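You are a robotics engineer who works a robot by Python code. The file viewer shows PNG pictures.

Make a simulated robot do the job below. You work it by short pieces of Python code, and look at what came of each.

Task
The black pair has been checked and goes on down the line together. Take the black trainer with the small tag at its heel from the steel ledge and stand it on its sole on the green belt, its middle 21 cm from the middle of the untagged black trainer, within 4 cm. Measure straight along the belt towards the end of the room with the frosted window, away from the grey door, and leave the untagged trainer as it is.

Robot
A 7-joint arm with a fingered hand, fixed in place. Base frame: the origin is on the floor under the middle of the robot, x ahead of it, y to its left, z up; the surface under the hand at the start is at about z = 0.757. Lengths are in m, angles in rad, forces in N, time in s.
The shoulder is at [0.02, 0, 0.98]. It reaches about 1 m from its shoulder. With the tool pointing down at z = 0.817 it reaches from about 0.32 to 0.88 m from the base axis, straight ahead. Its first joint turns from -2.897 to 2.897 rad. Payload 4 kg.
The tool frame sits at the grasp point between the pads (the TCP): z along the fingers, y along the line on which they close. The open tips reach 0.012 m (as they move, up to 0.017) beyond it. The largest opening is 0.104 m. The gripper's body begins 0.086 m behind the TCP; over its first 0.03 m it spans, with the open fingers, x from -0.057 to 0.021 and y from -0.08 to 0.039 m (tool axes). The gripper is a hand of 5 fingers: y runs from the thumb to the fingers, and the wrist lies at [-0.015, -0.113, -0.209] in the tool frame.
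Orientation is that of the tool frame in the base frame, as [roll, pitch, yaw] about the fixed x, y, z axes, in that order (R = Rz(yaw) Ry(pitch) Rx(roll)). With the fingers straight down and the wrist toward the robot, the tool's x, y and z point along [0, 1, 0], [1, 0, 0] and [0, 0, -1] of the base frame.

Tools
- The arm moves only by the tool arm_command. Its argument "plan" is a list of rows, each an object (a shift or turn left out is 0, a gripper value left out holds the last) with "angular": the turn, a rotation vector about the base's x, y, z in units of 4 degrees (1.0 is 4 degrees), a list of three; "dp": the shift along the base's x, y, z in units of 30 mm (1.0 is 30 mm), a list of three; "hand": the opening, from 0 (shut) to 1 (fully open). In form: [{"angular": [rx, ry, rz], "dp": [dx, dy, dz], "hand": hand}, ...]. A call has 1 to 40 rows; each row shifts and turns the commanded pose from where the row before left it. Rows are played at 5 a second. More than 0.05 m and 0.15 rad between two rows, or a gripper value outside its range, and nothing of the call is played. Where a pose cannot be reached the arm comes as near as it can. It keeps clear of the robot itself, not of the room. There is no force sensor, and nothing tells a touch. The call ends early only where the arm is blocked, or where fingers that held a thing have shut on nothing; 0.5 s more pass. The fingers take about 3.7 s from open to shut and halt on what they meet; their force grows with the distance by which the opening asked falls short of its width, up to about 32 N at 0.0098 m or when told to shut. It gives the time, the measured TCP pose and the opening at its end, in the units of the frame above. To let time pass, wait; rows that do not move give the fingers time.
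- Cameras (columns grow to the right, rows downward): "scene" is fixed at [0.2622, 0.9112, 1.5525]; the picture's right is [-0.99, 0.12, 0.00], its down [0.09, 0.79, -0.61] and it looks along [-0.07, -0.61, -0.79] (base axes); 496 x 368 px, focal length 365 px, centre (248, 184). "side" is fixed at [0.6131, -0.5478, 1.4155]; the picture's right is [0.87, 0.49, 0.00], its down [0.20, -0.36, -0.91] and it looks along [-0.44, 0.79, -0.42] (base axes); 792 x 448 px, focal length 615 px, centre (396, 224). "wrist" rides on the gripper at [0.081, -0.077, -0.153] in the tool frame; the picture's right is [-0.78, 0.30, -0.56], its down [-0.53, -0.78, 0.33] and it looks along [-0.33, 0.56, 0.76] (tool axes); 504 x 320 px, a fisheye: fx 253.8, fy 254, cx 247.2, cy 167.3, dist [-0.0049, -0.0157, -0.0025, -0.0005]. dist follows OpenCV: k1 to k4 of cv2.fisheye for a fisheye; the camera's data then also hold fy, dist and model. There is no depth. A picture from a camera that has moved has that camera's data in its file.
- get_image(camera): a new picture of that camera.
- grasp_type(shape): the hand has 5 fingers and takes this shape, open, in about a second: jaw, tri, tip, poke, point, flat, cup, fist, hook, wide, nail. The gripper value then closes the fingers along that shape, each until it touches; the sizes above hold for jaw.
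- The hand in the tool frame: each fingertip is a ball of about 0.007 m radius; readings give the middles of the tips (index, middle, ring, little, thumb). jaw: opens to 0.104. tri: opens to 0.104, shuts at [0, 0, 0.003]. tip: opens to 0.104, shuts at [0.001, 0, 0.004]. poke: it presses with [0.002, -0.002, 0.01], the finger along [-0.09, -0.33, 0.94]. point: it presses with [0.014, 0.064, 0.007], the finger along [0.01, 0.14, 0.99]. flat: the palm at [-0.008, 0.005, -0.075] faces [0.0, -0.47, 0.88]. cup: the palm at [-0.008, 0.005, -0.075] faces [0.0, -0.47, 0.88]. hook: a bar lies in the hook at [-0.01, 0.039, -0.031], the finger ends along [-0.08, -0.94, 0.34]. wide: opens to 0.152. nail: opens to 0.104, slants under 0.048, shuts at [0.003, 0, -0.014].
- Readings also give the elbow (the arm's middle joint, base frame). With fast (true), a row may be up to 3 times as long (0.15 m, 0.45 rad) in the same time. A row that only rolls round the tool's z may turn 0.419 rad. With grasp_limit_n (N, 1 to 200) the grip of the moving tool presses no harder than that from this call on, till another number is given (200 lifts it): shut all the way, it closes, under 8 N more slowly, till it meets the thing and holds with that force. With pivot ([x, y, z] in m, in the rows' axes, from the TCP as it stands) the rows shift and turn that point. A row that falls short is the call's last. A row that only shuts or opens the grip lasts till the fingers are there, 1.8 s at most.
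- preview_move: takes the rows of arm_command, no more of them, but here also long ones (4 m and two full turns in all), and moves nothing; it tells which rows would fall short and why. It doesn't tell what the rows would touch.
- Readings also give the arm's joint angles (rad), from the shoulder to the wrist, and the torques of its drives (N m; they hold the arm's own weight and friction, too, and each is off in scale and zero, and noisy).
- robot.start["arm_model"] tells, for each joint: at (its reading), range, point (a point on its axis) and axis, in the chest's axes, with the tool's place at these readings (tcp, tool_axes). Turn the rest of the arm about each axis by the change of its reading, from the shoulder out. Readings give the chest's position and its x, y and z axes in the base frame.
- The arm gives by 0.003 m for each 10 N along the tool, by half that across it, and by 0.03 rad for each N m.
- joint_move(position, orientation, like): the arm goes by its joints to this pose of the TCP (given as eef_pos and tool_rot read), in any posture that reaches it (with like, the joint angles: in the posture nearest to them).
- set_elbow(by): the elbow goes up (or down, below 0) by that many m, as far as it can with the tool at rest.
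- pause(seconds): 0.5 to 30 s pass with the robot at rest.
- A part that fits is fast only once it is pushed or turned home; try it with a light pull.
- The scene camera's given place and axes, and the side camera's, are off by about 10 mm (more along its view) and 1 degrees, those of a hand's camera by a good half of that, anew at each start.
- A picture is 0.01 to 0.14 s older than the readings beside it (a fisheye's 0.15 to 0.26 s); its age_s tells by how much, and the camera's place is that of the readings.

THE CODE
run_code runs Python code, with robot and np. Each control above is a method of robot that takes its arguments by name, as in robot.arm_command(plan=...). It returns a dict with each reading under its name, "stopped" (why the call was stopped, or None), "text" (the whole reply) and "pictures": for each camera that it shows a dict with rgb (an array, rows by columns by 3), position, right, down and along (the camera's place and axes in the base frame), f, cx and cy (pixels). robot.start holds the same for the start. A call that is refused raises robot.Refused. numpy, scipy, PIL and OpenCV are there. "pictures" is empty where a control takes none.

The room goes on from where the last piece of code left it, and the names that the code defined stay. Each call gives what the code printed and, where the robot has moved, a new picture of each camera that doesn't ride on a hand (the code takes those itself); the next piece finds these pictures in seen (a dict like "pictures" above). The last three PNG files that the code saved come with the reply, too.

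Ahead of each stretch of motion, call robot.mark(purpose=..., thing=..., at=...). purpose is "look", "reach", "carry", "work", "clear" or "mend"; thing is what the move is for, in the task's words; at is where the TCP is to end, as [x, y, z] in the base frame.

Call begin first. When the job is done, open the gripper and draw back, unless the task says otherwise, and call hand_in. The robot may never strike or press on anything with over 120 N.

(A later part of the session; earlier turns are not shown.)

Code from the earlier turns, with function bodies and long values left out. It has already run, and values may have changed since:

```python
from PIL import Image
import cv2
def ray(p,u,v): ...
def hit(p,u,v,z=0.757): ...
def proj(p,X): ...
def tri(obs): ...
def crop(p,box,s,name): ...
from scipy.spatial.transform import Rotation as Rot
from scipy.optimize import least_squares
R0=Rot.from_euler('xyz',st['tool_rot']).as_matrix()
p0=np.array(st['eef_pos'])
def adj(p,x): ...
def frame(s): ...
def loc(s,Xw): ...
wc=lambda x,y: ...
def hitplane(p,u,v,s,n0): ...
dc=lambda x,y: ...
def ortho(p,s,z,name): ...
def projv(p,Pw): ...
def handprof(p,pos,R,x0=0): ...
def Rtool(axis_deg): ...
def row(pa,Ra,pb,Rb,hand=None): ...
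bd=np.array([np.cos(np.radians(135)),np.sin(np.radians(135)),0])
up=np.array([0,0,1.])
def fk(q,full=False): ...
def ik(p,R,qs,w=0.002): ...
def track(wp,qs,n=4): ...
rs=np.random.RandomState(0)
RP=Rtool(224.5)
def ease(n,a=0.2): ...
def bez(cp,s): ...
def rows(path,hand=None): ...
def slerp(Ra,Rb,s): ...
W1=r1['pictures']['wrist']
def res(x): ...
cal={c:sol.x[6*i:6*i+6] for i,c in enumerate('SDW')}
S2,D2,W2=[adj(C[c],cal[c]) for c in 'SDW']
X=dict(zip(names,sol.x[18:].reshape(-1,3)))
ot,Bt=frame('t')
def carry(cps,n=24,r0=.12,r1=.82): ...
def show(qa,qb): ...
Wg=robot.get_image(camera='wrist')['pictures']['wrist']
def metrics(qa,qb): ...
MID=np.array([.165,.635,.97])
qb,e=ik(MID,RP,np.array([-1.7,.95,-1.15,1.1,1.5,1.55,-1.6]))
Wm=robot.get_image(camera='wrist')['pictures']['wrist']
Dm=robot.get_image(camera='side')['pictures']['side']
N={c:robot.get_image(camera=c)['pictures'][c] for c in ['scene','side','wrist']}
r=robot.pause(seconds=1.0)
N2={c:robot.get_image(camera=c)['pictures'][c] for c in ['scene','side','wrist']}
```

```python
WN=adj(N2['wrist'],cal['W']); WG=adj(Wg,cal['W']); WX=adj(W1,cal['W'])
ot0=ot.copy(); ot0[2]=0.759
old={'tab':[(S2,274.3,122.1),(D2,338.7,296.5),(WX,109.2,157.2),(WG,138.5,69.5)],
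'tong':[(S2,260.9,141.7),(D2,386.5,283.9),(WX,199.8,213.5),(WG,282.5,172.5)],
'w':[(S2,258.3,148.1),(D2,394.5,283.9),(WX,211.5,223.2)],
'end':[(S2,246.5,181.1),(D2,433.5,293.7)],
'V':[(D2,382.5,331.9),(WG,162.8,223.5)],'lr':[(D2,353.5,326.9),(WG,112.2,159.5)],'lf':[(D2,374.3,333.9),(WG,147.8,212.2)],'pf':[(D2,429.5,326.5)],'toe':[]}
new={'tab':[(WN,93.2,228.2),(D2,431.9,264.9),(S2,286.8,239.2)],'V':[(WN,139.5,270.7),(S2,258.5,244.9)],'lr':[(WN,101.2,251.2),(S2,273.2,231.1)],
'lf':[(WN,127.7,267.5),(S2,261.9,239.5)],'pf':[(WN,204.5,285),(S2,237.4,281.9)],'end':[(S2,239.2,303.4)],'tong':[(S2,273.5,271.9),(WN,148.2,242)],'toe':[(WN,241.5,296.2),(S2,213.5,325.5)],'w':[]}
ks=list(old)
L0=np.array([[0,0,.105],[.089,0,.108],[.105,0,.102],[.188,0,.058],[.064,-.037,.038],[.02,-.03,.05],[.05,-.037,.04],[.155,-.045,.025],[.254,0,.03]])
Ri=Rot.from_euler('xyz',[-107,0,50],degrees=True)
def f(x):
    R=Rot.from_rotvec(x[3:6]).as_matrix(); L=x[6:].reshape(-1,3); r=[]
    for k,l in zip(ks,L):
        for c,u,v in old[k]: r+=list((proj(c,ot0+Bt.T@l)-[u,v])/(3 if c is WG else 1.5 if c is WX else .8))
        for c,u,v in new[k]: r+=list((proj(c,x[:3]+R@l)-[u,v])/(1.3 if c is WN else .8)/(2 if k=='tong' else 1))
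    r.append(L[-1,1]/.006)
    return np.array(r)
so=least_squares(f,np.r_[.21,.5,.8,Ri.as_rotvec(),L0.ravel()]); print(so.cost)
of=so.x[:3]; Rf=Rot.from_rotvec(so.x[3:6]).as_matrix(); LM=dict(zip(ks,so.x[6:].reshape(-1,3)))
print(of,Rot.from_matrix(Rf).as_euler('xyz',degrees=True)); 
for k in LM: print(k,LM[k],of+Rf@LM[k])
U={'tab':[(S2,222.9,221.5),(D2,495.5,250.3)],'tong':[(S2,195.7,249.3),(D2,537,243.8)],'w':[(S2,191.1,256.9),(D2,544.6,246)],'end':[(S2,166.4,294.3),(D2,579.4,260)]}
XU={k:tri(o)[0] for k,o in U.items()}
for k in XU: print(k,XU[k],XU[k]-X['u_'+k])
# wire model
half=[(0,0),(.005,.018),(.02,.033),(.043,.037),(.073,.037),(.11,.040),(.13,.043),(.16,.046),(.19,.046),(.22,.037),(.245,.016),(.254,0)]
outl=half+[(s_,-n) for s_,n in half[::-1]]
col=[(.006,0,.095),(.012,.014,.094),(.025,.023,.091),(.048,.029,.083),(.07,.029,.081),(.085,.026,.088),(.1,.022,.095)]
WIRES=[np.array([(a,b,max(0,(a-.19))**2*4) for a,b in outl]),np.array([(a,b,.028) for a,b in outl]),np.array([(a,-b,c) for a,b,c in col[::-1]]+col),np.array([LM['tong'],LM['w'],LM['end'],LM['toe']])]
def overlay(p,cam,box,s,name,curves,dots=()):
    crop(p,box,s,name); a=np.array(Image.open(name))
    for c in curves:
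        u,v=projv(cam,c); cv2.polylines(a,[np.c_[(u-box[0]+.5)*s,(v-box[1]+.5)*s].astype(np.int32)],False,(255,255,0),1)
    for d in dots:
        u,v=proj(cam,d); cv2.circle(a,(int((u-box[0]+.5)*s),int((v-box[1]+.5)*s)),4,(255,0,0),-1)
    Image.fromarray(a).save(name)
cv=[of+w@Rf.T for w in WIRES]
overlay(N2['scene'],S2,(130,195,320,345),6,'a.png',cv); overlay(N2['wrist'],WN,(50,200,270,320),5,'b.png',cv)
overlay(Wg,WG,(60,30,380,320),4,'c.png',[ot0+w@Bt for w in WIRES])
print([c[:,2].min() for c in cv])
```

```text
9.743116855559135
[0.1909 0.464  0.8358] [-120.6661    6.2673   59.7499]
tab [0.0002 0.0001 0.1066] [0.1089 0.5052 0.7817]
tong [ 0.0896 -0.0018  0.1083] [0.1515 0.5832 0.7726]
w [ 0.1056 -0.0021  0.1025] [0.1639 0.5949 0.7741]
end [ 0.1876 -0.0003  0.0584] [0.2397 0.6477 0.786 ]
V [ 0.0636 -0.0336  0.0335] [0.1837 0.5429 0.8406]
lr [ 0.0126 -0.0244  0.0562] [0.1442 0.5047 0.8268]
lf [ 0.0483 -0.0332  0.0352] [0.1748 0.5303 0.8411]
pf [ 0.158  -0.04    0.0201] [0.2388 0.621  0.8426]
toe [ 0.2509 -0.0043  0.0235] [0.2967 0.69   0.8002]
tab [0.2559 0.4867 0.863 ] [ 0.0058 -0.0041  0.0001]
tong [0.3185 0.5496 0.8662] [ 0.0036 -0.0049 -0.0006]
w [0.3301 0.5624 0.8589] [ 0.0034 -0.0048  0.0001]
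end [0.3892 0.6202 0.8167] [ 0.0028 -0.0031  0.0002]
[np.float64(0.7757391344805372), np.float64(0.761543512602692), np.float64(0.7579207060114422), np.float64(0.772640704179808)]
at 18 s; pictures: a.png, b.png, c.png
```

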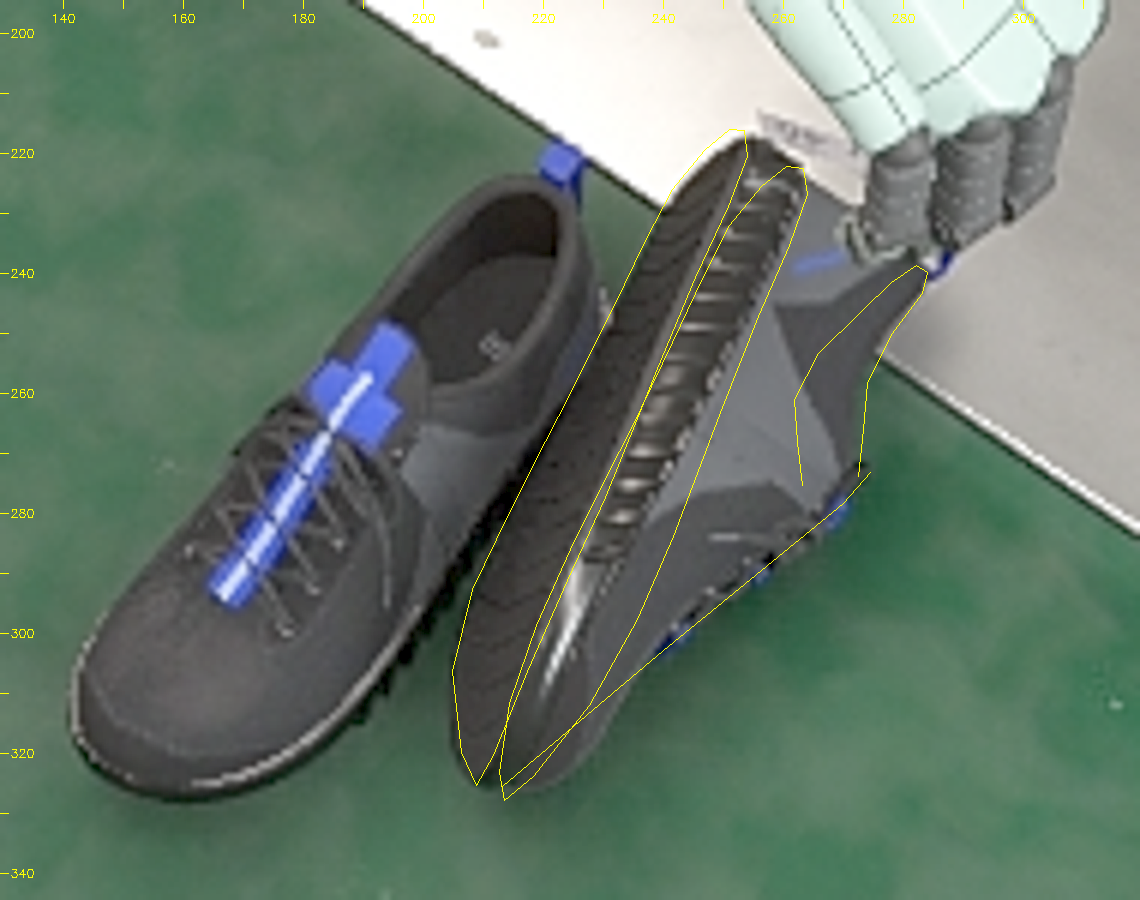

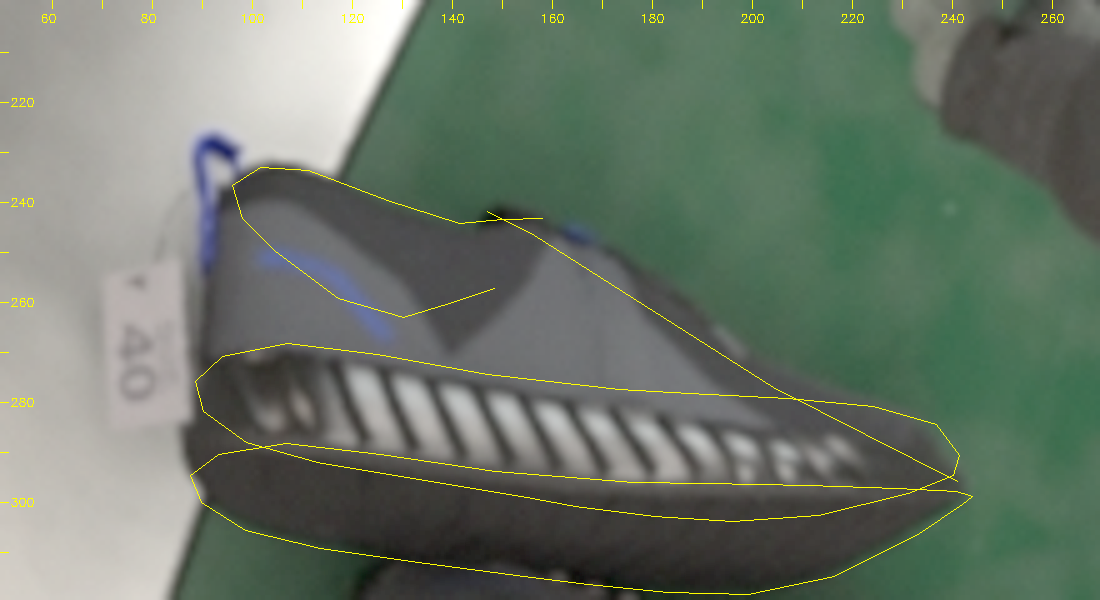

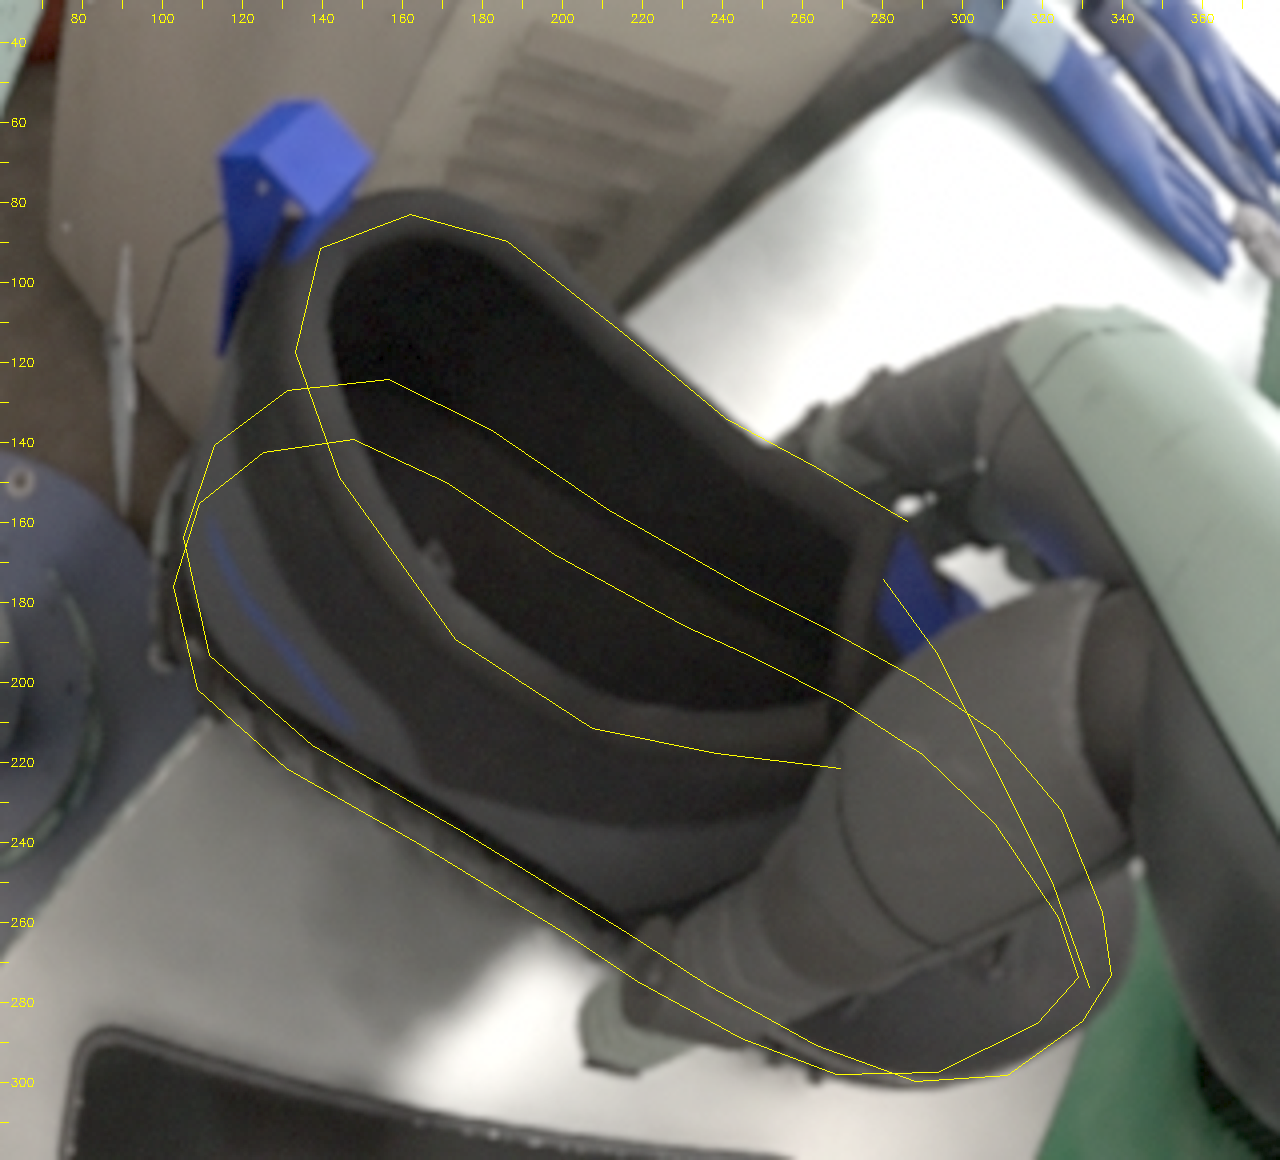

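```python
def toolhit(cam,u,v,x0,pos=p0,R=R0):
    d=R.T@ray(cam,u,v); c=R.T@(cam['position']-pos); return c+d*(x0-c[0])/d[0]
print('index PIP',toolhit(S2,144.5,132.9,.019),'DIP',toolhit(S2,143.3,141,.015),'thumb IP',toolhit(S2,197.3,132,.008),toolhit(D2,498.9,186.4,-.008))
print('mid PIP',toolhit(D2,568.8,188.9,-.018),'DIP',toolhit(D2,568.7,207.3,-.017),'thumb mid',toolhit(D2,508.9,168.3,0),toolhit(S2,187,117.6,0))
du=XU['end']-XU['tab']; du[2]=0; du/=np.linalg.norm(du); ou2=XU['tab'].copy(); ou2[2]=.757; Ru=np.array([du,[-du[1],du[0],0],up]).T
mid_u2=ou2+.127*du; goal=mid_u2+.212*bd; print(mid_u2,np.degrees(np.arctan2(du[1],du[0])),goal)
dl=np.radians(6)
Rts=np.array([[1,0,0],[0,-np.sin(dl),-np.cos(dl)],[0,np.cos(dl),-np.sin(dl)]]).T; pts_=np.array([.064,-.017,.0415])
def tool_of(o,R): return o+R@pts_,R@Rts
G2,RG2=tool_of(of,Rf); print(G2,RG2.T)
Rgoal=Rot.from_euler('z',45,degrees=True).as_matrix(); ogoal=goal-.127*Rgoal[:,0]
e0=np.array([.04,.035,0]); e1=np.array([.175,.044,0]); ed=(e1-e0)/np.linalg.norm(e1-e0)
def rolled(phi):
    Rr=Rot.from_rotvec(-np.radians(phi)*ed).as_matrix(); return ogoal+Rgoal@(e0-Rr@e0),Rgoal@Rr
for ph in [90,60,25]: print(ph,tool_of(*rolled(ph))[0])
qn=np.array(r['joint angles']); pn=np.array(r['eef_pos']); Rn=Rot.from_euler('xyz',r['tool_rot']).as_matrix()
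PRE2=G2-.075*RG2[:,2]
print('turn',np.degrees(Rot.from_matrix(RG2@Rn.T).as_rotvec()))
wp=[(pn+(PRE2-pn)*t,slerp(Rn,RG2,t)) for t in np.linspace(0,1,7)]+[(G2,RG2)]+[tool_of(*rolled(ph)) for ph in [85,55,25]]
track(wp,qn,3)
for nm,(p,R) in {'G2':(G2,RG2),'end':wp[-1]}.items():
    print(nm); out=[]
    for i in range(25):
        q,e=ik(p,R,np.r_[-1.5,1,0,1,0,0,0]+rs.uniform(-1,1,7)*[.5,.3,1.3,.3,2.5,1.8,2.8],w=.0005)
        if e<.001: out.append(np.r_[q,fk(q,1)[2][3]])
    for o in sorted(out,key=lambda o:o[7]): print(np.round(o,2))
```

```text
index PIP [ 0.019   0.0446 -0.0383] DIP [ 0.015   0.0526 -0.0132] thumb IP [ 0.008  -0.0539 -0.0181] [-0.008  -0.0524 -0.0185]
mid PIP [-0.018   0.0638 -0.041 ] DIP [-0.017   0.0672 -0.0104] thumb mid [ 0.     -0.0407 -0.0499] [ 0.     -0.038  -0.0507]
[0.3457 0.5766 0.757 ] 45.043891119891214 [0.1958 0.7265 0.757 ]
[0.1842 0.5407 0.8223] [[ 0.5008  0.8587 -0.1092]
 [ 0.7257 -0.3478  0.5936]
 [ 0.4717 -0.3765 -0.7973]]
90 [0.0918 0.7325 0.8105]
60 [0.1161 0.7112 0.8241]
25 [0.1463 0.6848 0.8172]
turn [  34.8895  -39.1236 -153.2101]
[0.152 0.595 1.008] [-2.07  0.69 -1.26  1.52  1.28  1.04 -1.36] 0.0 elbow [-0.1   0.21  1.27]
[0.151 0.59  0.983] [-2.36  0.85 -1.48  1.69  1.29  0.7  -0.98] 0.0 elbow [-0.18  0.2   1.23]
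[0.151 0.584 0.958] [-2.47  1.26 -1.69  1.7   1.15  0.69 -0.3 ] 0.0 elbow [-0.26  0.22  1.1 ]
[0.15  0.579 0.932] [-2.42  1.62 -1.87  1.56  0.94  0.99  0.39] 0.0 elbow [-0.27  0.25  0.96]
[0.149 0.574 0.907] [-2.28  1.77 -1.97  1.29  0.76  1.39  0.9 ] 0.0 elbow [-0.22  0.28  0.9 ]
[0.149 0.569 0.882] [-2.08  1.78 -2.01  0.94  0.68  1.84  1.3 ] 0.0 elbow [-0.16  0.32  0.9 ]
[0.184 0.541 0.822] [-2.11  1.9  -1.96  1.09  0.74  1.73  1.32] 0.0 elbow [-0.17  0.31  0.86]
[0.095 0.729 0.814] [-1.63  1.52 -1.69  0.03  1.12  1.97  2.2 ] 0.0215 elbow [-0.    0.38  1.  ]
[0.12  0.707 0.825] [-1.87  1.44 -1.57  0.83  1.33  1.63  1.78] 0.0 elbow [-0.09  0.36  1.03]
[0.146 0.685 0.817] [-1.85  1.35 -1.37  1.24  1.68  1.49  1.39] 0.0 elbow [-0.08  0.36  1.06]
G2
[-2.15  1.61 -1.47  1.09 -2.86 -1.59 -1.57 -0.19  0.32  0.96]
[-2.16  1.71 -1.63  1.09 -2.71 -1.62 -1.66 -0.19  0.31  0.93]
[-2.06  1.34 -0.98  1.09 -0.2   1.57  1.86 -0.15  0.33  1.07]
[-2.02  1.3  -0.88  1.09 -0.29  1.59  1.92 -0.14  0.33  1.08]
[-1.97  1.24 -0.75  1.09 -0.4   1.61  1.98 -0.12  0.33  1.1 ]
[-1.95  1.23 -0.71  1.09  2.7  -1.62 -1.14 -0.11  0.33  1.11]
[-1.95  1.23 -0.7   1.09 -0.45  1.62  2.01 -0.11  0.33  1.11]
[-1.93  1.21 -0.66  1.09 -0.48  1.63  2.03 -0.11  0.33  1.11]
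[-1.9   1.19 -0.59  1.09 -0.54  1.65  2.06 -0.09  0.33  1.12]
[-1.85  1.16 -0.47  1.09 -0.63  1.68  2.1  -0.08  0.34  1.13]
[-1.83  1.15 -0.43  1.09 -0.66  1.7   2.12 -0.07  0.34  1.13]
[-1.78  1.14 -0.33  1.09  2.41 -1.73 -0.98 -0.05  0.34  1.14]
[-1.78  1.14 -0.33  1.09 -0.74  1.73  2.16 -0.05  0.34  1.14]
[-1.77  1.14 -0.32  1.09  2.4  -1.73 -0.98 -0.05  0.34  1.14]
[-1.76  1.13 -0.29  1.09  2.38 -1.74 -0.97 -0.04  0.34  1.14]
[-1.65  1.11 -0.08  1.09  2.23 -1.81 -0.9  -0.01  0.34  1.15]
[-1.59  1.11  0.04  1.09 -1.    1.86  2.28  0.01  0.34  1.15]
[-1.43  1.14  0.35  1.09 -1.21  1.99  2.35  0.07  0.34  1.14]
[-1.41  1.15  0.39  1.09  1.9  -2.01 -0.79  0.08  0.34  1.14]
[-1.41  1.15  0.39  1.09  1.9  -2.01 -0.79  0.08  0.34  1.14]
[-1.41  1.15  0.39  1.09  1.9  -2.01 -0.79  0.08  0.34  1.14]
[-1.41  1.15  0.39  1.09  1.9  -2.01 -0.79  0.08  0.34  1.14]
end
[-1.75  1.11 -0.97  1.24 -1.83 -1.24 -1.73 -0.04  0.34  1.15]
[-1.71  1.07 -0.89  1.24  1.24  1.19  1.42 -0.03  0.33  1.16]
[-1.67  1.03 -0.78  1.24 -2.   -1.14 -1.69 -0.01  0.32  1.18]
[-1.66  1.02 -0.77  1.24  1.13  1.13  1.45 -0.01  0.32  1.18]
[-1.62  1.   -0.69  1.24 -2.08 -1.09 -1.67  0.    0.32  1.19]
[-1.6   0.98 -0.63  1.24 -2.12 -1.07 -1.65  0.01  0.32  1.19]
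[-1.57  0.96 -0.58  1.24 -2.18 -1.04 -1.63  0.02  0.31  1.2 ]
[-1.53  0.94 -0.5   1.24 -2.25 -1.01 -1.61  0.03  0.31  1.2 ]
[-1.42  0.91 -0.31  1.24  0.73  0.95  1.61  0.06  0.3   1.21]
[-1.42  0.9  -0.3   1.24 -2.42 -0.94 -1.53  0.07  0.3   1.21]
[-1.41  0.9  -0.29  1.24  0.71  0.94  1.62  0.07  0.29  1.22]
[-1.38  0.9  -0.23  1.24  0.66  0.92  1.64  0.08  0.29  1.22]
[-1.36  0.89 -0.2   1.24  0.63  0.91  1.66  0.08  0.29  1.22]
[-1.36  0.89 -0.2   1.24  0.63  0.91  1.66  0.08  0.29  1.22]
[-1.33  0.89 -0.14  1.24  0.58  0.9   1.68  0.09  0.29  1.22]
[-1.23  0.88  0.02  1.24  0.42  0.86  1.77  0.12  0.28  1.22]
[-1.21  0.88  0.06  1.24  0.38  0.86  1.79  0.12  0.28  1.22]
[-1.01  0.92  0.42  1.24  0.01  0.83  2.    0.18  0.26  1.21]
[-0.91  0.97  0.61  1.24 -0.21  0.84  2.13  0.21  0.25  1.19]
[-0.88  0.99  0.67  1.24  2.86 -0.84 -0.97  0.22  0.24  1.19]
[-0.85  1.01  0.72  1.24  2.79 -0.85 -0.93  0.23  0.24  1.18]
[-0.71  1.16  1.06  1.24  2.39 -0.95 -0.72  0.28  0.23  1.13]
[-0.71  1.16  1.06  1.24  2.39 -0.95 -0.72  0.28  0.23  1.13]
at 18 s; pictures: none, as the robot has not moved
```

```python
def dens(w,n=6): return np.vstack([np.linspace(w[i],w[i+1],n) for i in range(len(w)-1)])
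hs=np.array(half)
top=np.array([(0,.09),(.025,.091),(.05,.083),(.07,.081),(.09,.1),(.105,.102),(.188,.058),(.23,.047),(.254,.028)])
SH=[]
for s_ in np.linspace(0.002,.252,40):
    w=np.interp(s_,hs[:,0],hs[:,1]); t_=np.interp(s_,top[:,0],top[:,1]); so_=np.interp(s_,[0,.1,.17,.254],[.029,.024,.019,.026])
    SH+=[(s_,sg_*w,z) for sg_ in(-1,1) for z in (max(0,s_-.19)**2*4,so_)]
    SH+=[(s_,(w-.004)*np.sign(np.cos(a))*abs(np.cos(a))**.7,so_+(t_-so_)*np.sin(a)**.9) for a in np.linspace(0.01,np.pi-.01,15)]
SH=np.vstack([np.array(SH),dens(WIRES[2])])
UN=ou2+SH@Ru.T
def handpts(gap):
    g=gap/2+.007; o=g-.059; P_=[]
    for x,tip,dip,pip,mcp in [(.008,(g,.004),(.053+.7*o,-.013),(.045,-.038),(.03,-.068)),(-.011,(g,.004),(.067+.7*o,-.01),(.064,-.041),(.033,-.072)),(-.029,(g,0),(.066+.7*o,-.014),(.06,-.042),(.032,-.07)),(-.046,(g-.002,-.017),(.054+.7*o,-.031),(.046,-.05),(.026,-.075))]:
        P_+=[(x,*p,.009) for p in dens(np.array([tip,dip,pip,mcp]),3)]
    P_+=[(0,*p,.011) for p in dens(np.array([(-g,.002),(-.053-.7*o,-.018),(-.04,-.05),(-.03,-.085)]),3)]
    P_+=[(x,y,z,.02) for x in(-.04,-.015,.005) for y,z in[(.02,-.085),(-.005,-.11),(-.03,-.12)]]
    P_+=[(-.015,-.06,-.145,.04),(-.015,-.113,-.209,.06),(.081,-.077,-.153,.03)]
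    return np.array(P_)
from scipy.spatial import cKDTree
TU=cKDTree(UN); TF=cKDTree(of+SH@Rf.T)
def clear(p,R,gap,T):
    H=handpts(gap); Wp=p+H[:,:3]@R.T; return round((T.query(Wp)[0]-H[:,3]).min(),3),round((Wp[:,2]-H[:,3]).min()-.757,3)
PRE2=G2-.06*RG2[:,2]+.025*up
qpre,e=ik(PRE2,RG2,np.array([-1.95,1.2,-.75,1.,-.4,1.7,2.0])); print(qpre,e)
for t in np.linspace(0,1,11):
    p,R,J=fk(qn+(qpre-qn)*t,1); print(np.round(p,3),clear(p,R,.152,TU),clear(p,R,.152,TF),np.round(J[3],2))
print('grasp',clear(G2,RG2,.12,TU),clear(G2,RG2,.12,TF))
cl=np.array([.12,0,.035]); c0=of+Rf@cl; oE,RE=rolled(29); cE=oE+RE@cl
E0=Rot.from_matrix(Rf).as_euler('xyz'); E1=Rot.from_matrix(RE).as_euler('xyz'); print(np.degrees(E1),'lowest now',(of+SH@Rf.T)[:,2].min(),(oE+SH@RE.T)[:,2].min())
sm=lambda x:(lambda t:t*t*(3-2*t))(np.clip(x,0,1))
def shoe_at(t):
    E=E0+(E1-E0)*np.array([sm((t-.02)/.98),sm(t/.6),sm((t-.2)/.7)]); R=Rot.from_euler('xyz',E).as_matrix()
    u=1-(1-t)**1.5; cm=c0+np.array([-.864,.504,0])*.07
    c=(1-u)**2*c0+2*u*(1-u)*cm+u*u*cE; o=c-R@cl
    o[2]+=.757+.008*sm(t/.12)*sm((1-t)/.15)-(o+SH@R.T)[:,2].min()
    return o,R
q,e=ik(G2,RG2,qpre)
for t in np.linspace(0,1,16):
    o,R=shoe_at(t); p,Rt=tool_of(o,R); q,e=ik(p,Rt,q)
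    print(round(t,2),np.round(p,3),np.round(Rot.from_matrix(R).as_euler('xyz',degrees=True)),np.round(q,2),round(e,3),'elb z %.2f'%fk(q,1)[2][3][2],clear(p,Rt,.085,TU),'shoe %.3f'%TU.query(o+SH@R.T)[0].min())
```

```text
[-1.9769  1.1751 -0.7539  0.9782 -0.4526  1.7574  1.8882] 2.621158250436908e-06
[0.153 0.6   1.033] (np.float64(0.178), np.float64(0.263)) (np.float64(0.16), np.float64(0.263)) [-0.02  0.25  1.26]
[0.136 0.578 0.999] (np.float64(0.17), np.float64(0.208)) (np.float64(0.143), np.float64(0.208)) [-0.03  0.26  1.25]
[0.124 0.559 0.972] (np.float64(0.179), np.float64(0.16)) (np.float64(0.118), np.float64(0.16)) [-0.04  0.27  1.24]
[0.116 0.544 0.949] (np.float64(0.133), np.float64(0.124)) (np.float64(0.072), np.float64(0.124)) [-0.05  0.28  1.22]
[0.111 0.533 0.929] (np.float64(0.093), np.float64(0.098)) (np.float64(0.036), np.float64(0.098)) [-0.06  0.29  1.21]
[0.112 0.527 0.912] (np.float64(0.064), np.float64(0.083)) (np.float64(0.008), np.float64(0.083)) [-0.07  0.3   1.2 ]
[0.116 0.525 0.898] (np.float64(0.051), np.float64(0.081)) (np.float64(-0.001), np.float64(0.081)) [-0.08  0.3   1.18]
[0.125 0.527 0.887] (np.float64(0.044), np.float64(0.092)) (np.float64(-0.003), np.float64(0.092)) [-0.09  0.31  1.17]
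[0.137 0.534 0.882] (np.float64(0.04), np.float64(0.107)) (np.float64(0.014), np.float64(0.107)) [-0.1   0.32  1.16]
[0.149 0.546 0.885] (np.float64(0.06), np.float64(0.084)) (np.float64(0.043), np.float64(0.084)) [-0.11  0.32  1.14]
[0.156 0.563 0.895] (np.float64(0.092), np.float64(0.076)) (np.float64(0.057), np.float64(0.076)) [-0.12  0.32  1.13]
grasp (np.float64(0.012), np.float64(0.013)) (np.float64(0.004), np.float64(0.013))
[-28.9462  -1.8481  45.4771] lowest now 0.7579207060114422 0.7556157712786918
0.0 [0.184 0.541 0.821] [-121.    6.   60.] [-1.96  1.24 -0.73  1.09 -0.42  1.62  1.99] 0.0 elb z 1.10 (np.float64(0.023), np.float64(0.022)) shoe 0.004
0.07 [0.173 0.548 0.826] [-120.    6.   60.] [-1.97  1.24 -0.73  1.06 -0.41  1.65  1.99] 0.0 elb z 1.10 (np.float64(0.036), np.float64(0.027)) shoe 0.016
0.13 [0.164 0.557 0.827] [-117.    5.   60.] [-1.96  1.23 -0.71  1.03 -0.39  1.65  1.99] 0.0 elb z 1.11 (np.float64(0.047), np.float64(0.031)) shoe 0.028
0.2 [0.157 0.566 0.825] [-113.    4.   60.] [-1.95  1.2  -0.69  1.02 -0.34  1.63  2.01] 0.0 elb z 1.12 (np.float64(0.056), np.float64(0.032)) shoe 0.040
0.27 [0.151 0.577 0.826] [-106.    3.   59.] [-1.92  1.17 -0.67  1.01 -0.29  1.6   2.02] 0.0 elb z 1.13 (np.float64(0.061), np.float64(0.037)) shoe 0.054
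0.33 [0.147 0.588 0.827] [-99.   2.  58.] [-1.89  1.12 -0.64  1.01 -0.22  1.56  2.03] 0.0 elb z 1.15 (np.float64(0.065), np.float64(0.045)) shoe 0.069
0.4 [0.144 0.599 0.829] [-90.   0.  57.] [-1.85  1.07 -0.61  1.02 -0.14  1.5   2.04] 0.0 elb z 1.16 (np.float64(0.07), np.float64(0.053)) shoe 0.087
0.47 [0.141 0.611 0.832] [-81.  -1.  55.] [-1.8   1.01 -0.57  1.04 -0.06  1.43  2.04] 0.0 elb z 1.18 (np.float64(0.075), np.float64(0.06)) shoe 0.101
0.53 [0.14  0.623 0.835] [-72.  -2.  53.] [-1.75  0.96 -0.53  1.07  0.03  1.35  2.03] 0.0 elb z 1.20 (np.float64(0.076), np.float64(0.054)) shoe 0.107
0.6 [0.14  0.635 0.837] [-62.  -2.  51.] [-1.69  0.92 -0.48  1.1   0.13  1.27  2.  ] 0.0 elb z 1.21 (np.float64(0.079), np.float64(0.049)) shoe 0.114
0.67 [0.139 0.647 0.837] [-54.  -2.  49.] [-1.62  0.89 -0.42  1.13  0.23  1.19  1.97] 0.0 elb z 1.22 (np.float64(0.084), np.float64(0.042)) shoe 0.119
0.73 [0.14  0.658 0.836] [-46.  -2.  48.] [-1.56  0.87 -0.37  1.17  0.32  1.12  1.92] 0.0 elb z 1.22 (np.float64(0.09), np.float64(0.036)) shoe 0.123
0.8 [0.14  0.668 0.834] [-39.  -2.  46.] [-1.5   0.87 -0.31  1.19  0.4   1.05  1.87] 0.0 elb z 1.23 (np.float64(0.094), np.float64(0.029)) shoe 0.126
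0.87 [0.141 0.677 0.831] [-34.  -2.  46.] [-1.44  0.87 -0.27  1.2   0.47  0.99  1.81] 0.0 elb z 1.23 (np.float64(0.092), np.float64(0.024)) shoe 0.129
0.93 [0.142 0.684 0.825] [-30.  -2.  45.] [-1.41  0.88 -0.23  1.21  0.52  0.96  1.77] 0.0 elb z 1.22 (np.float64(0.091), np.float64(0.016)) shoe 0.132
1.0 [0.143 0.688 0.821] [-29.  -2.  45.] [-1.39  0.9  -0.21  1.2   0.54  0.95  1.75] 0.0 elb z 1.22 (np.float64(0.092), np.float64(0.011)) shoe 0.133
at 18 s; pictures: none, as the robot has not moved
```

```python
PRE2=G2-.06*RG2[:,2]+.095*up
qpre,e=ik(PRE2,RG2,np.array([-1.97,1.1,-.8,.95,-.4,1.85,1.8])); print(qpre,e)
cs=[]
for t in np.linspace(0,1,21):
    p,R,J=fk(qn+(qpre-qn)*t,1); cs.append([clear(p,R,.152,TU)[0],*clear(p,R,.152,TF)])
print(np.min(cs,0))
if np.min(cs)>.035 and e<1e-3 and qpre[5]<1.97:
    robot.mark(purpose='mend',thing='black trainer with the small tag at its heel',at=G2.tolist())
    r=robot.grasp_type(shape='wide')
    r=robot.joint_move(position=PRE2.tolist(),orientation=Rot.from_matrix(RG2).as_euler('xyz').tolist(),like=qpre.tolist()); print(r['text'])
    W3=robot.get_image(camera='wrist')['pictures']['wrist']
    overlay(W3,adj(W3,cal['W']),(0,0,504,320),3,'a.png',cv)
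```

```text
[-1.995   1.1009 -0.8276  0.9479 -0.4727  1.8071  1.7741] 1.421090673056344e-06
[0.067 0.027 0.115]
at 18 s; pictures: none, as the robot has not moved
```

```python
PRE2=G2-.06*RG2[:,2]+.12*up
qpre,e=ik(PRE2,RG2,qpre); print(qpre,e)
cs=[]
for t in np.linspace(0,1,21):
    p,R,J=fk(qn+(qpre-qn)*t,1); cs.append([clear(p,R,.152,TU)[0],*clear(p,R,.152,TF)])
print(np.min(cs,0))
if np.min(cs)>.035 and e<1e-3 and qpre[5]<1.97:
    robot.mark(purpose='mend',thing='black trainer with the small tag at its heel',at=G2.tolist())
    r=robot.grasp_type(shape='wide')
    r=robot.joint_move(position=PRE2.tolist(),orientation=Rot.from_matrix(RG2).as_euler('xyz').tolist(),like=qpre.tolist()); print(r['text'])
    W3=robot.get_image(camera='wrist')['pictures']['wrist']
    overlay(W3,adj(W3,cal['W']),(0,0,504,320),3,'a.png',cv)
```

```text
[-1.9934  1.0745 -0.8398  0.9267 -0.4911  1.8302  1.7353] 1.2432848100594926e-06
[0.078 0.039 0.127]
time_s: 23.5
eef_pos: [0.1557, 0.5631, 0.9903]
tool_rot: [2.499, 0.11, 1.046]
finger_gap: 0.1516
shape: wide
fingertips: [[0.0056, 0.0835, -0.014], [-0.0106, 0.0832, -0.0128], [-0.0279, 0.0836, -0.0173], [-0.0447, 0.0737, -0.0338], [0.0006, -0.0831, -0.0152]]
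joint angles: [-1.991, 1.07, -0.829, 0.929, -0.501, 1.829, 1.738]
joint torques: [-0.81, -23.51, -5.35, -6.24, -1.22, 0.32, 0.0]
elbow: [-0.1151, 0.3055, 1.1611]
chest position: [-0.0002, -0.0013, 0.9801]
chest axes: [[1.0, 0.0, 0.0], [0.0, 1.0, 0.0], [0.0, 0.0, 1.0]]
at 23 s; pictures: scene, side, a.png
```

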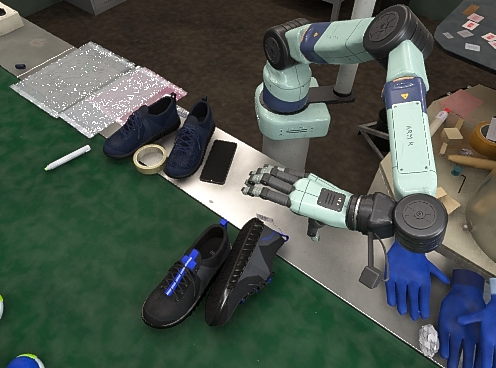

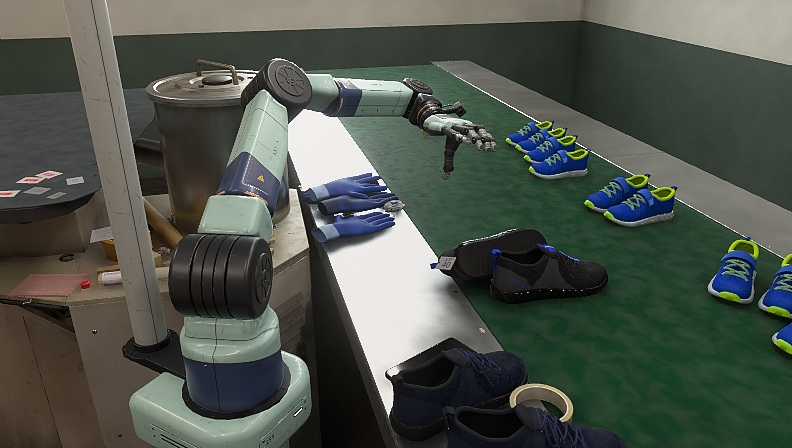

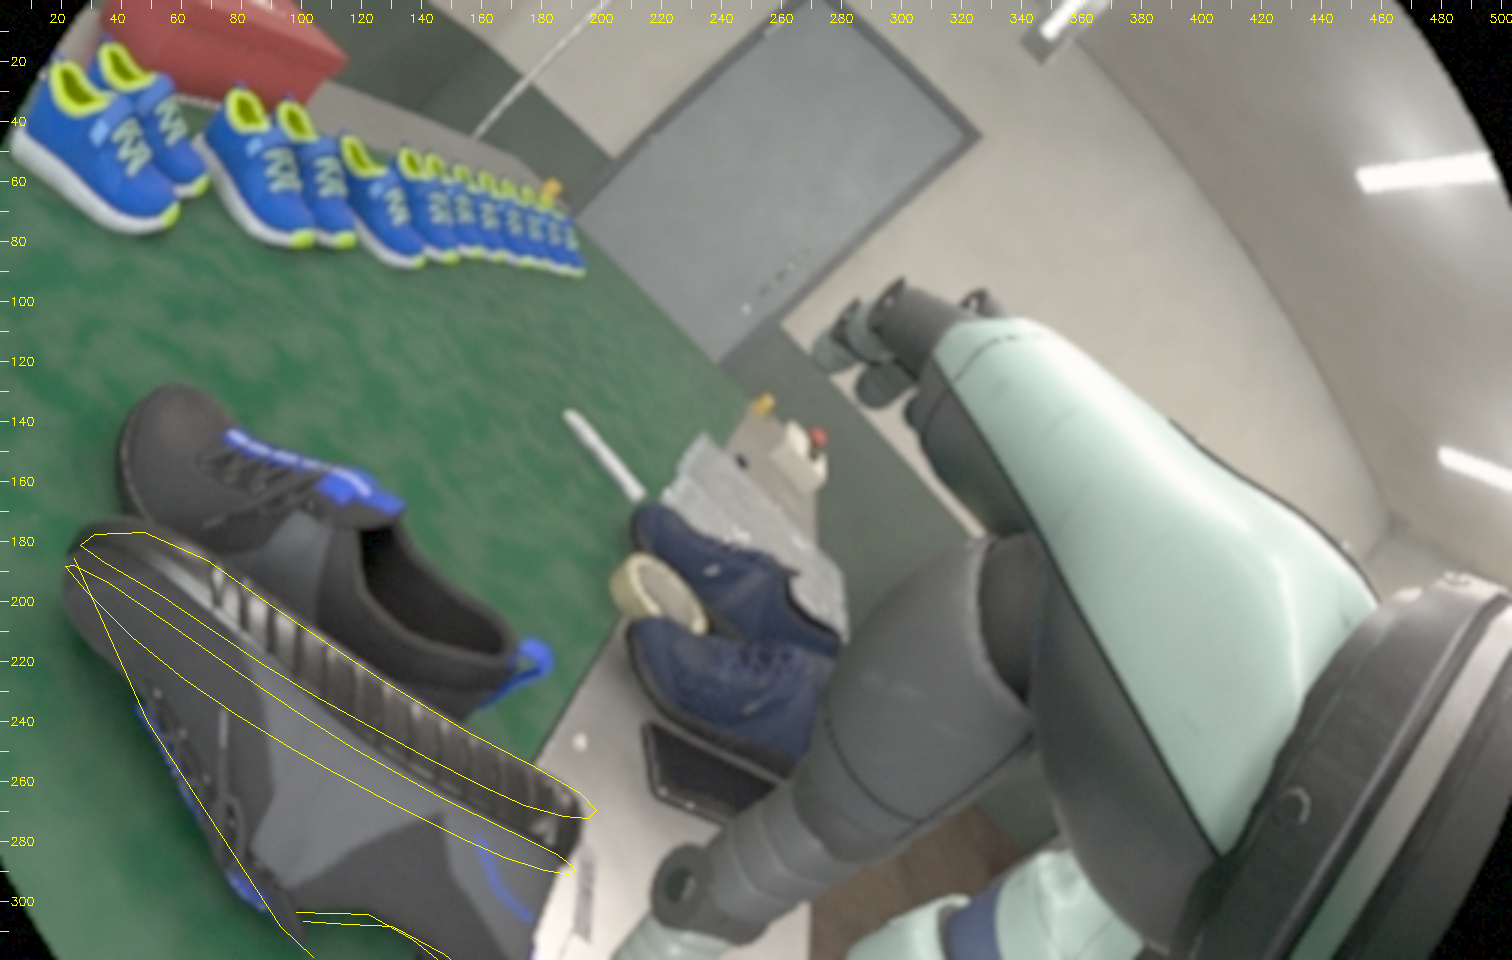

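```python
s=ease(13,.3)
path=[(p,RG2) for p in bez([PRE2,G2-.075*RG2[:,2],G2-.05*RG2[:,2],G2],s)]
print([ (clear(p,R,.12,TU)[0],clear(p,R,.12,TF)[0]) for p,R in path[-5:]])
pl=rows(path,0.79)
roll_path=[(G2,RG2)]+[tool_of(*shoe_at(t)) for t in ease(20,.2)[1:]]
pv=robot.preview_move(plan=pl+rows(roll_path))['text']; print(pv)
if pv.startswith('every'):
    r=robot.arm_command(plan=pl); print(r['text'])
    W4=robot.get_image(camera='wrist')['pictures']['wrist']
    overlay(W4,adj(W4,cal['W']),(0,0,504,320),3,'a.png',cv)
    crop(robot.get_image(camera='scene')['pictures']['scene'],(170,180,340,340),6,'b.png')
    crop(robot.get_image(camera='side')['pictures']['side'],(400,170,615,315),6,'c.png')
```

```text
[(np.float64(0.05), np.float64(0.023)), (np.float64(0.033), np.float64(0.014)), (np.float64(0.021), np.float64(0.008)), (np.float64(0.014), np.float64(0.006)), (np.float64(0.012), np.float64(0.004))]
every row is in reach
fingertips at the last pose, as now bent (base frame): [[0.191, 0.652, 0.761], [0.178, 0.64, 0.759], [0.169, 0.625, 0.76], [0.163, 0.607, 0.778], [0.116, 0.71, 0.897]]
time_s: 26.4
eef_pos: [0.1839, 0.5413, 0.8223]
tool_rot: [2.499, 0.11, 1.046]
finger_gap: 0.1185
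shape: wide
fingertips: [[0.0058, 0.0657, -0.0024], [-0.0108, 0.0676, 0.0003], [-0.0273, 0.0677, -0.0046], [-0.0439, 0.0649, -0.0254], [-0.0006, -0.0688, -0.0033]]
joint angles: [-1.972, 1.244, -0.75, 1.093, -0.407, 1.613, 1.979]
joint torques: [-0.49, -23.7, -5.2, -4.8, -1.01, 0.64, 0.05]
elbow: [-0.1208, 0.3311, 1.1035]
joints allow a turn about the tool's z of: [0.524, -4.189]
chest position: [-0.0002, -0.0013, 0.9801]
chest axes: [[1.0, 0.0, 0.0], [0.0, 1.0, 0.0], [0.0, 0.0, 1.0]]
at 26 s; pictures: scene, side, a.png, b.png, c.png
```

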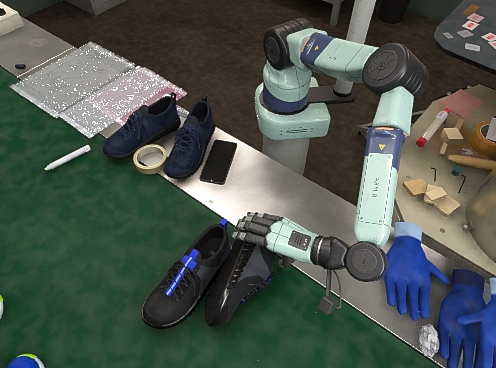

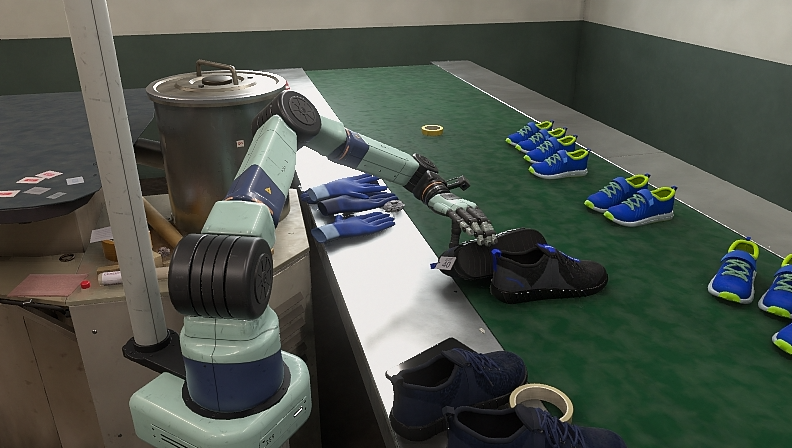

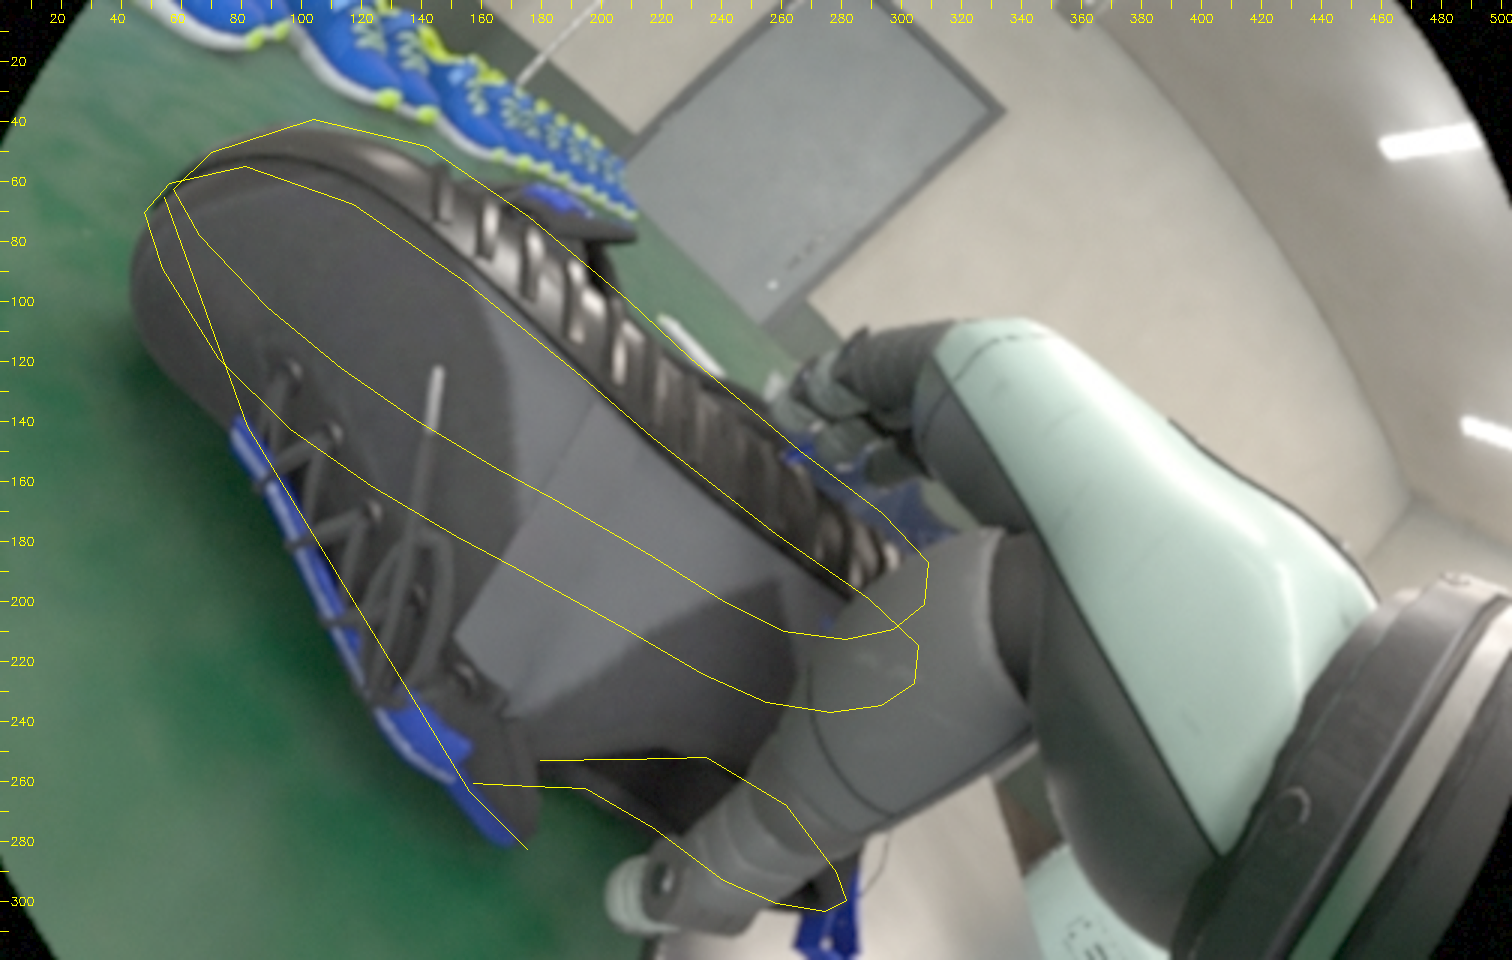

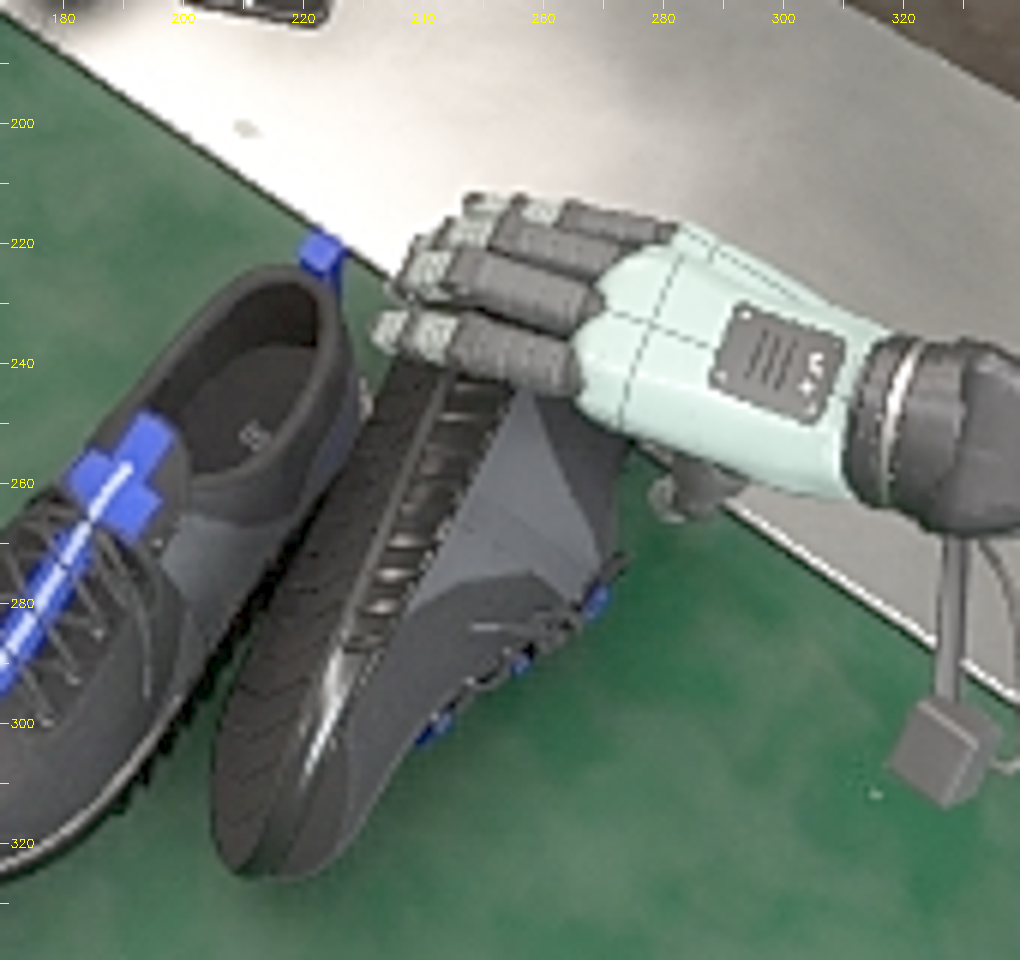

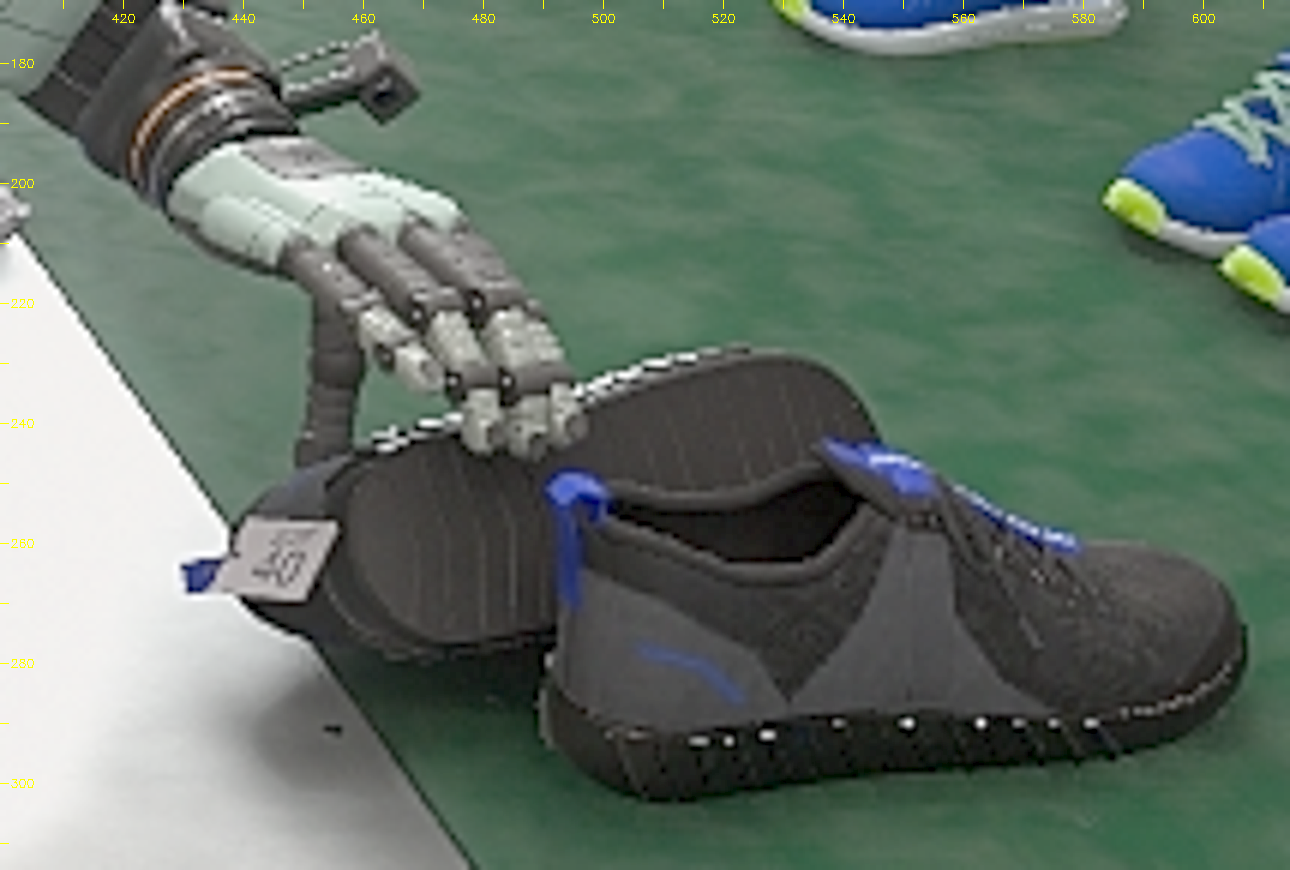

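```python
pts_=pts_+Rts[:,2]*.003
G3,_=tool_of(of,Rf)
r=robot.arm_command(plan=[row(G2,RG2,G3,RG2,0.0),{'hand':0.0}],grasp_limit_n=16); print(r['text'])
def look(curves=()):
    o={c:robot.get_image(camera=c)['pictures'][c] for c in ['scene','side','wrist']}
    overlay(o['wrist'],adj(o['wrist'],cal['W']),(0,0,504,320),3,'a.png',curves)
    overlay(o['scene'],S2,(130,180,380,368),5,'b.png',curves)
    overlay(o['side'],D2,(400,150,615,315),6,'c.png',curves)
    return o
O5=look(cv)
```

```text
time_s: 27.5
eef_pos: [0.1853, 0.5404, 0.8197]
tool_rot: [2.499, 0.11, 1.046]
finger_gap: 0.0934
shape: wide
fingertips: [[0.0054, 0.0533, 0.0038], [-0.0107, 0.0521, 0.0038], [-0.0271, 0.0522, -0.0006], [-0.0432, 0.0537, -0.017], [-0.0003, -0.0561, 0.0014]]
joint angles: [-1.972, 1.248, -0.749, 1.098, -0.407, 1.606, 1.984]
joint torques: [-0.86, -24.23, -4.95, -5.03, -0.84, 0.54, -0.08]
elbow: [-0.1232, 0.3338, 1.1015]
joints allow a turn about the tool's z of: [0.524, -4.189]
chest position: [-0.0002, -0.0013, 0.9801]
chest axes: [[1.0, 0.0, 0.0], [0.0, 1.0, 0.0], [0.0, 0.0, 1.0]]
at 28 s; pictures: scene, side, a.png, b.png, c.png
```

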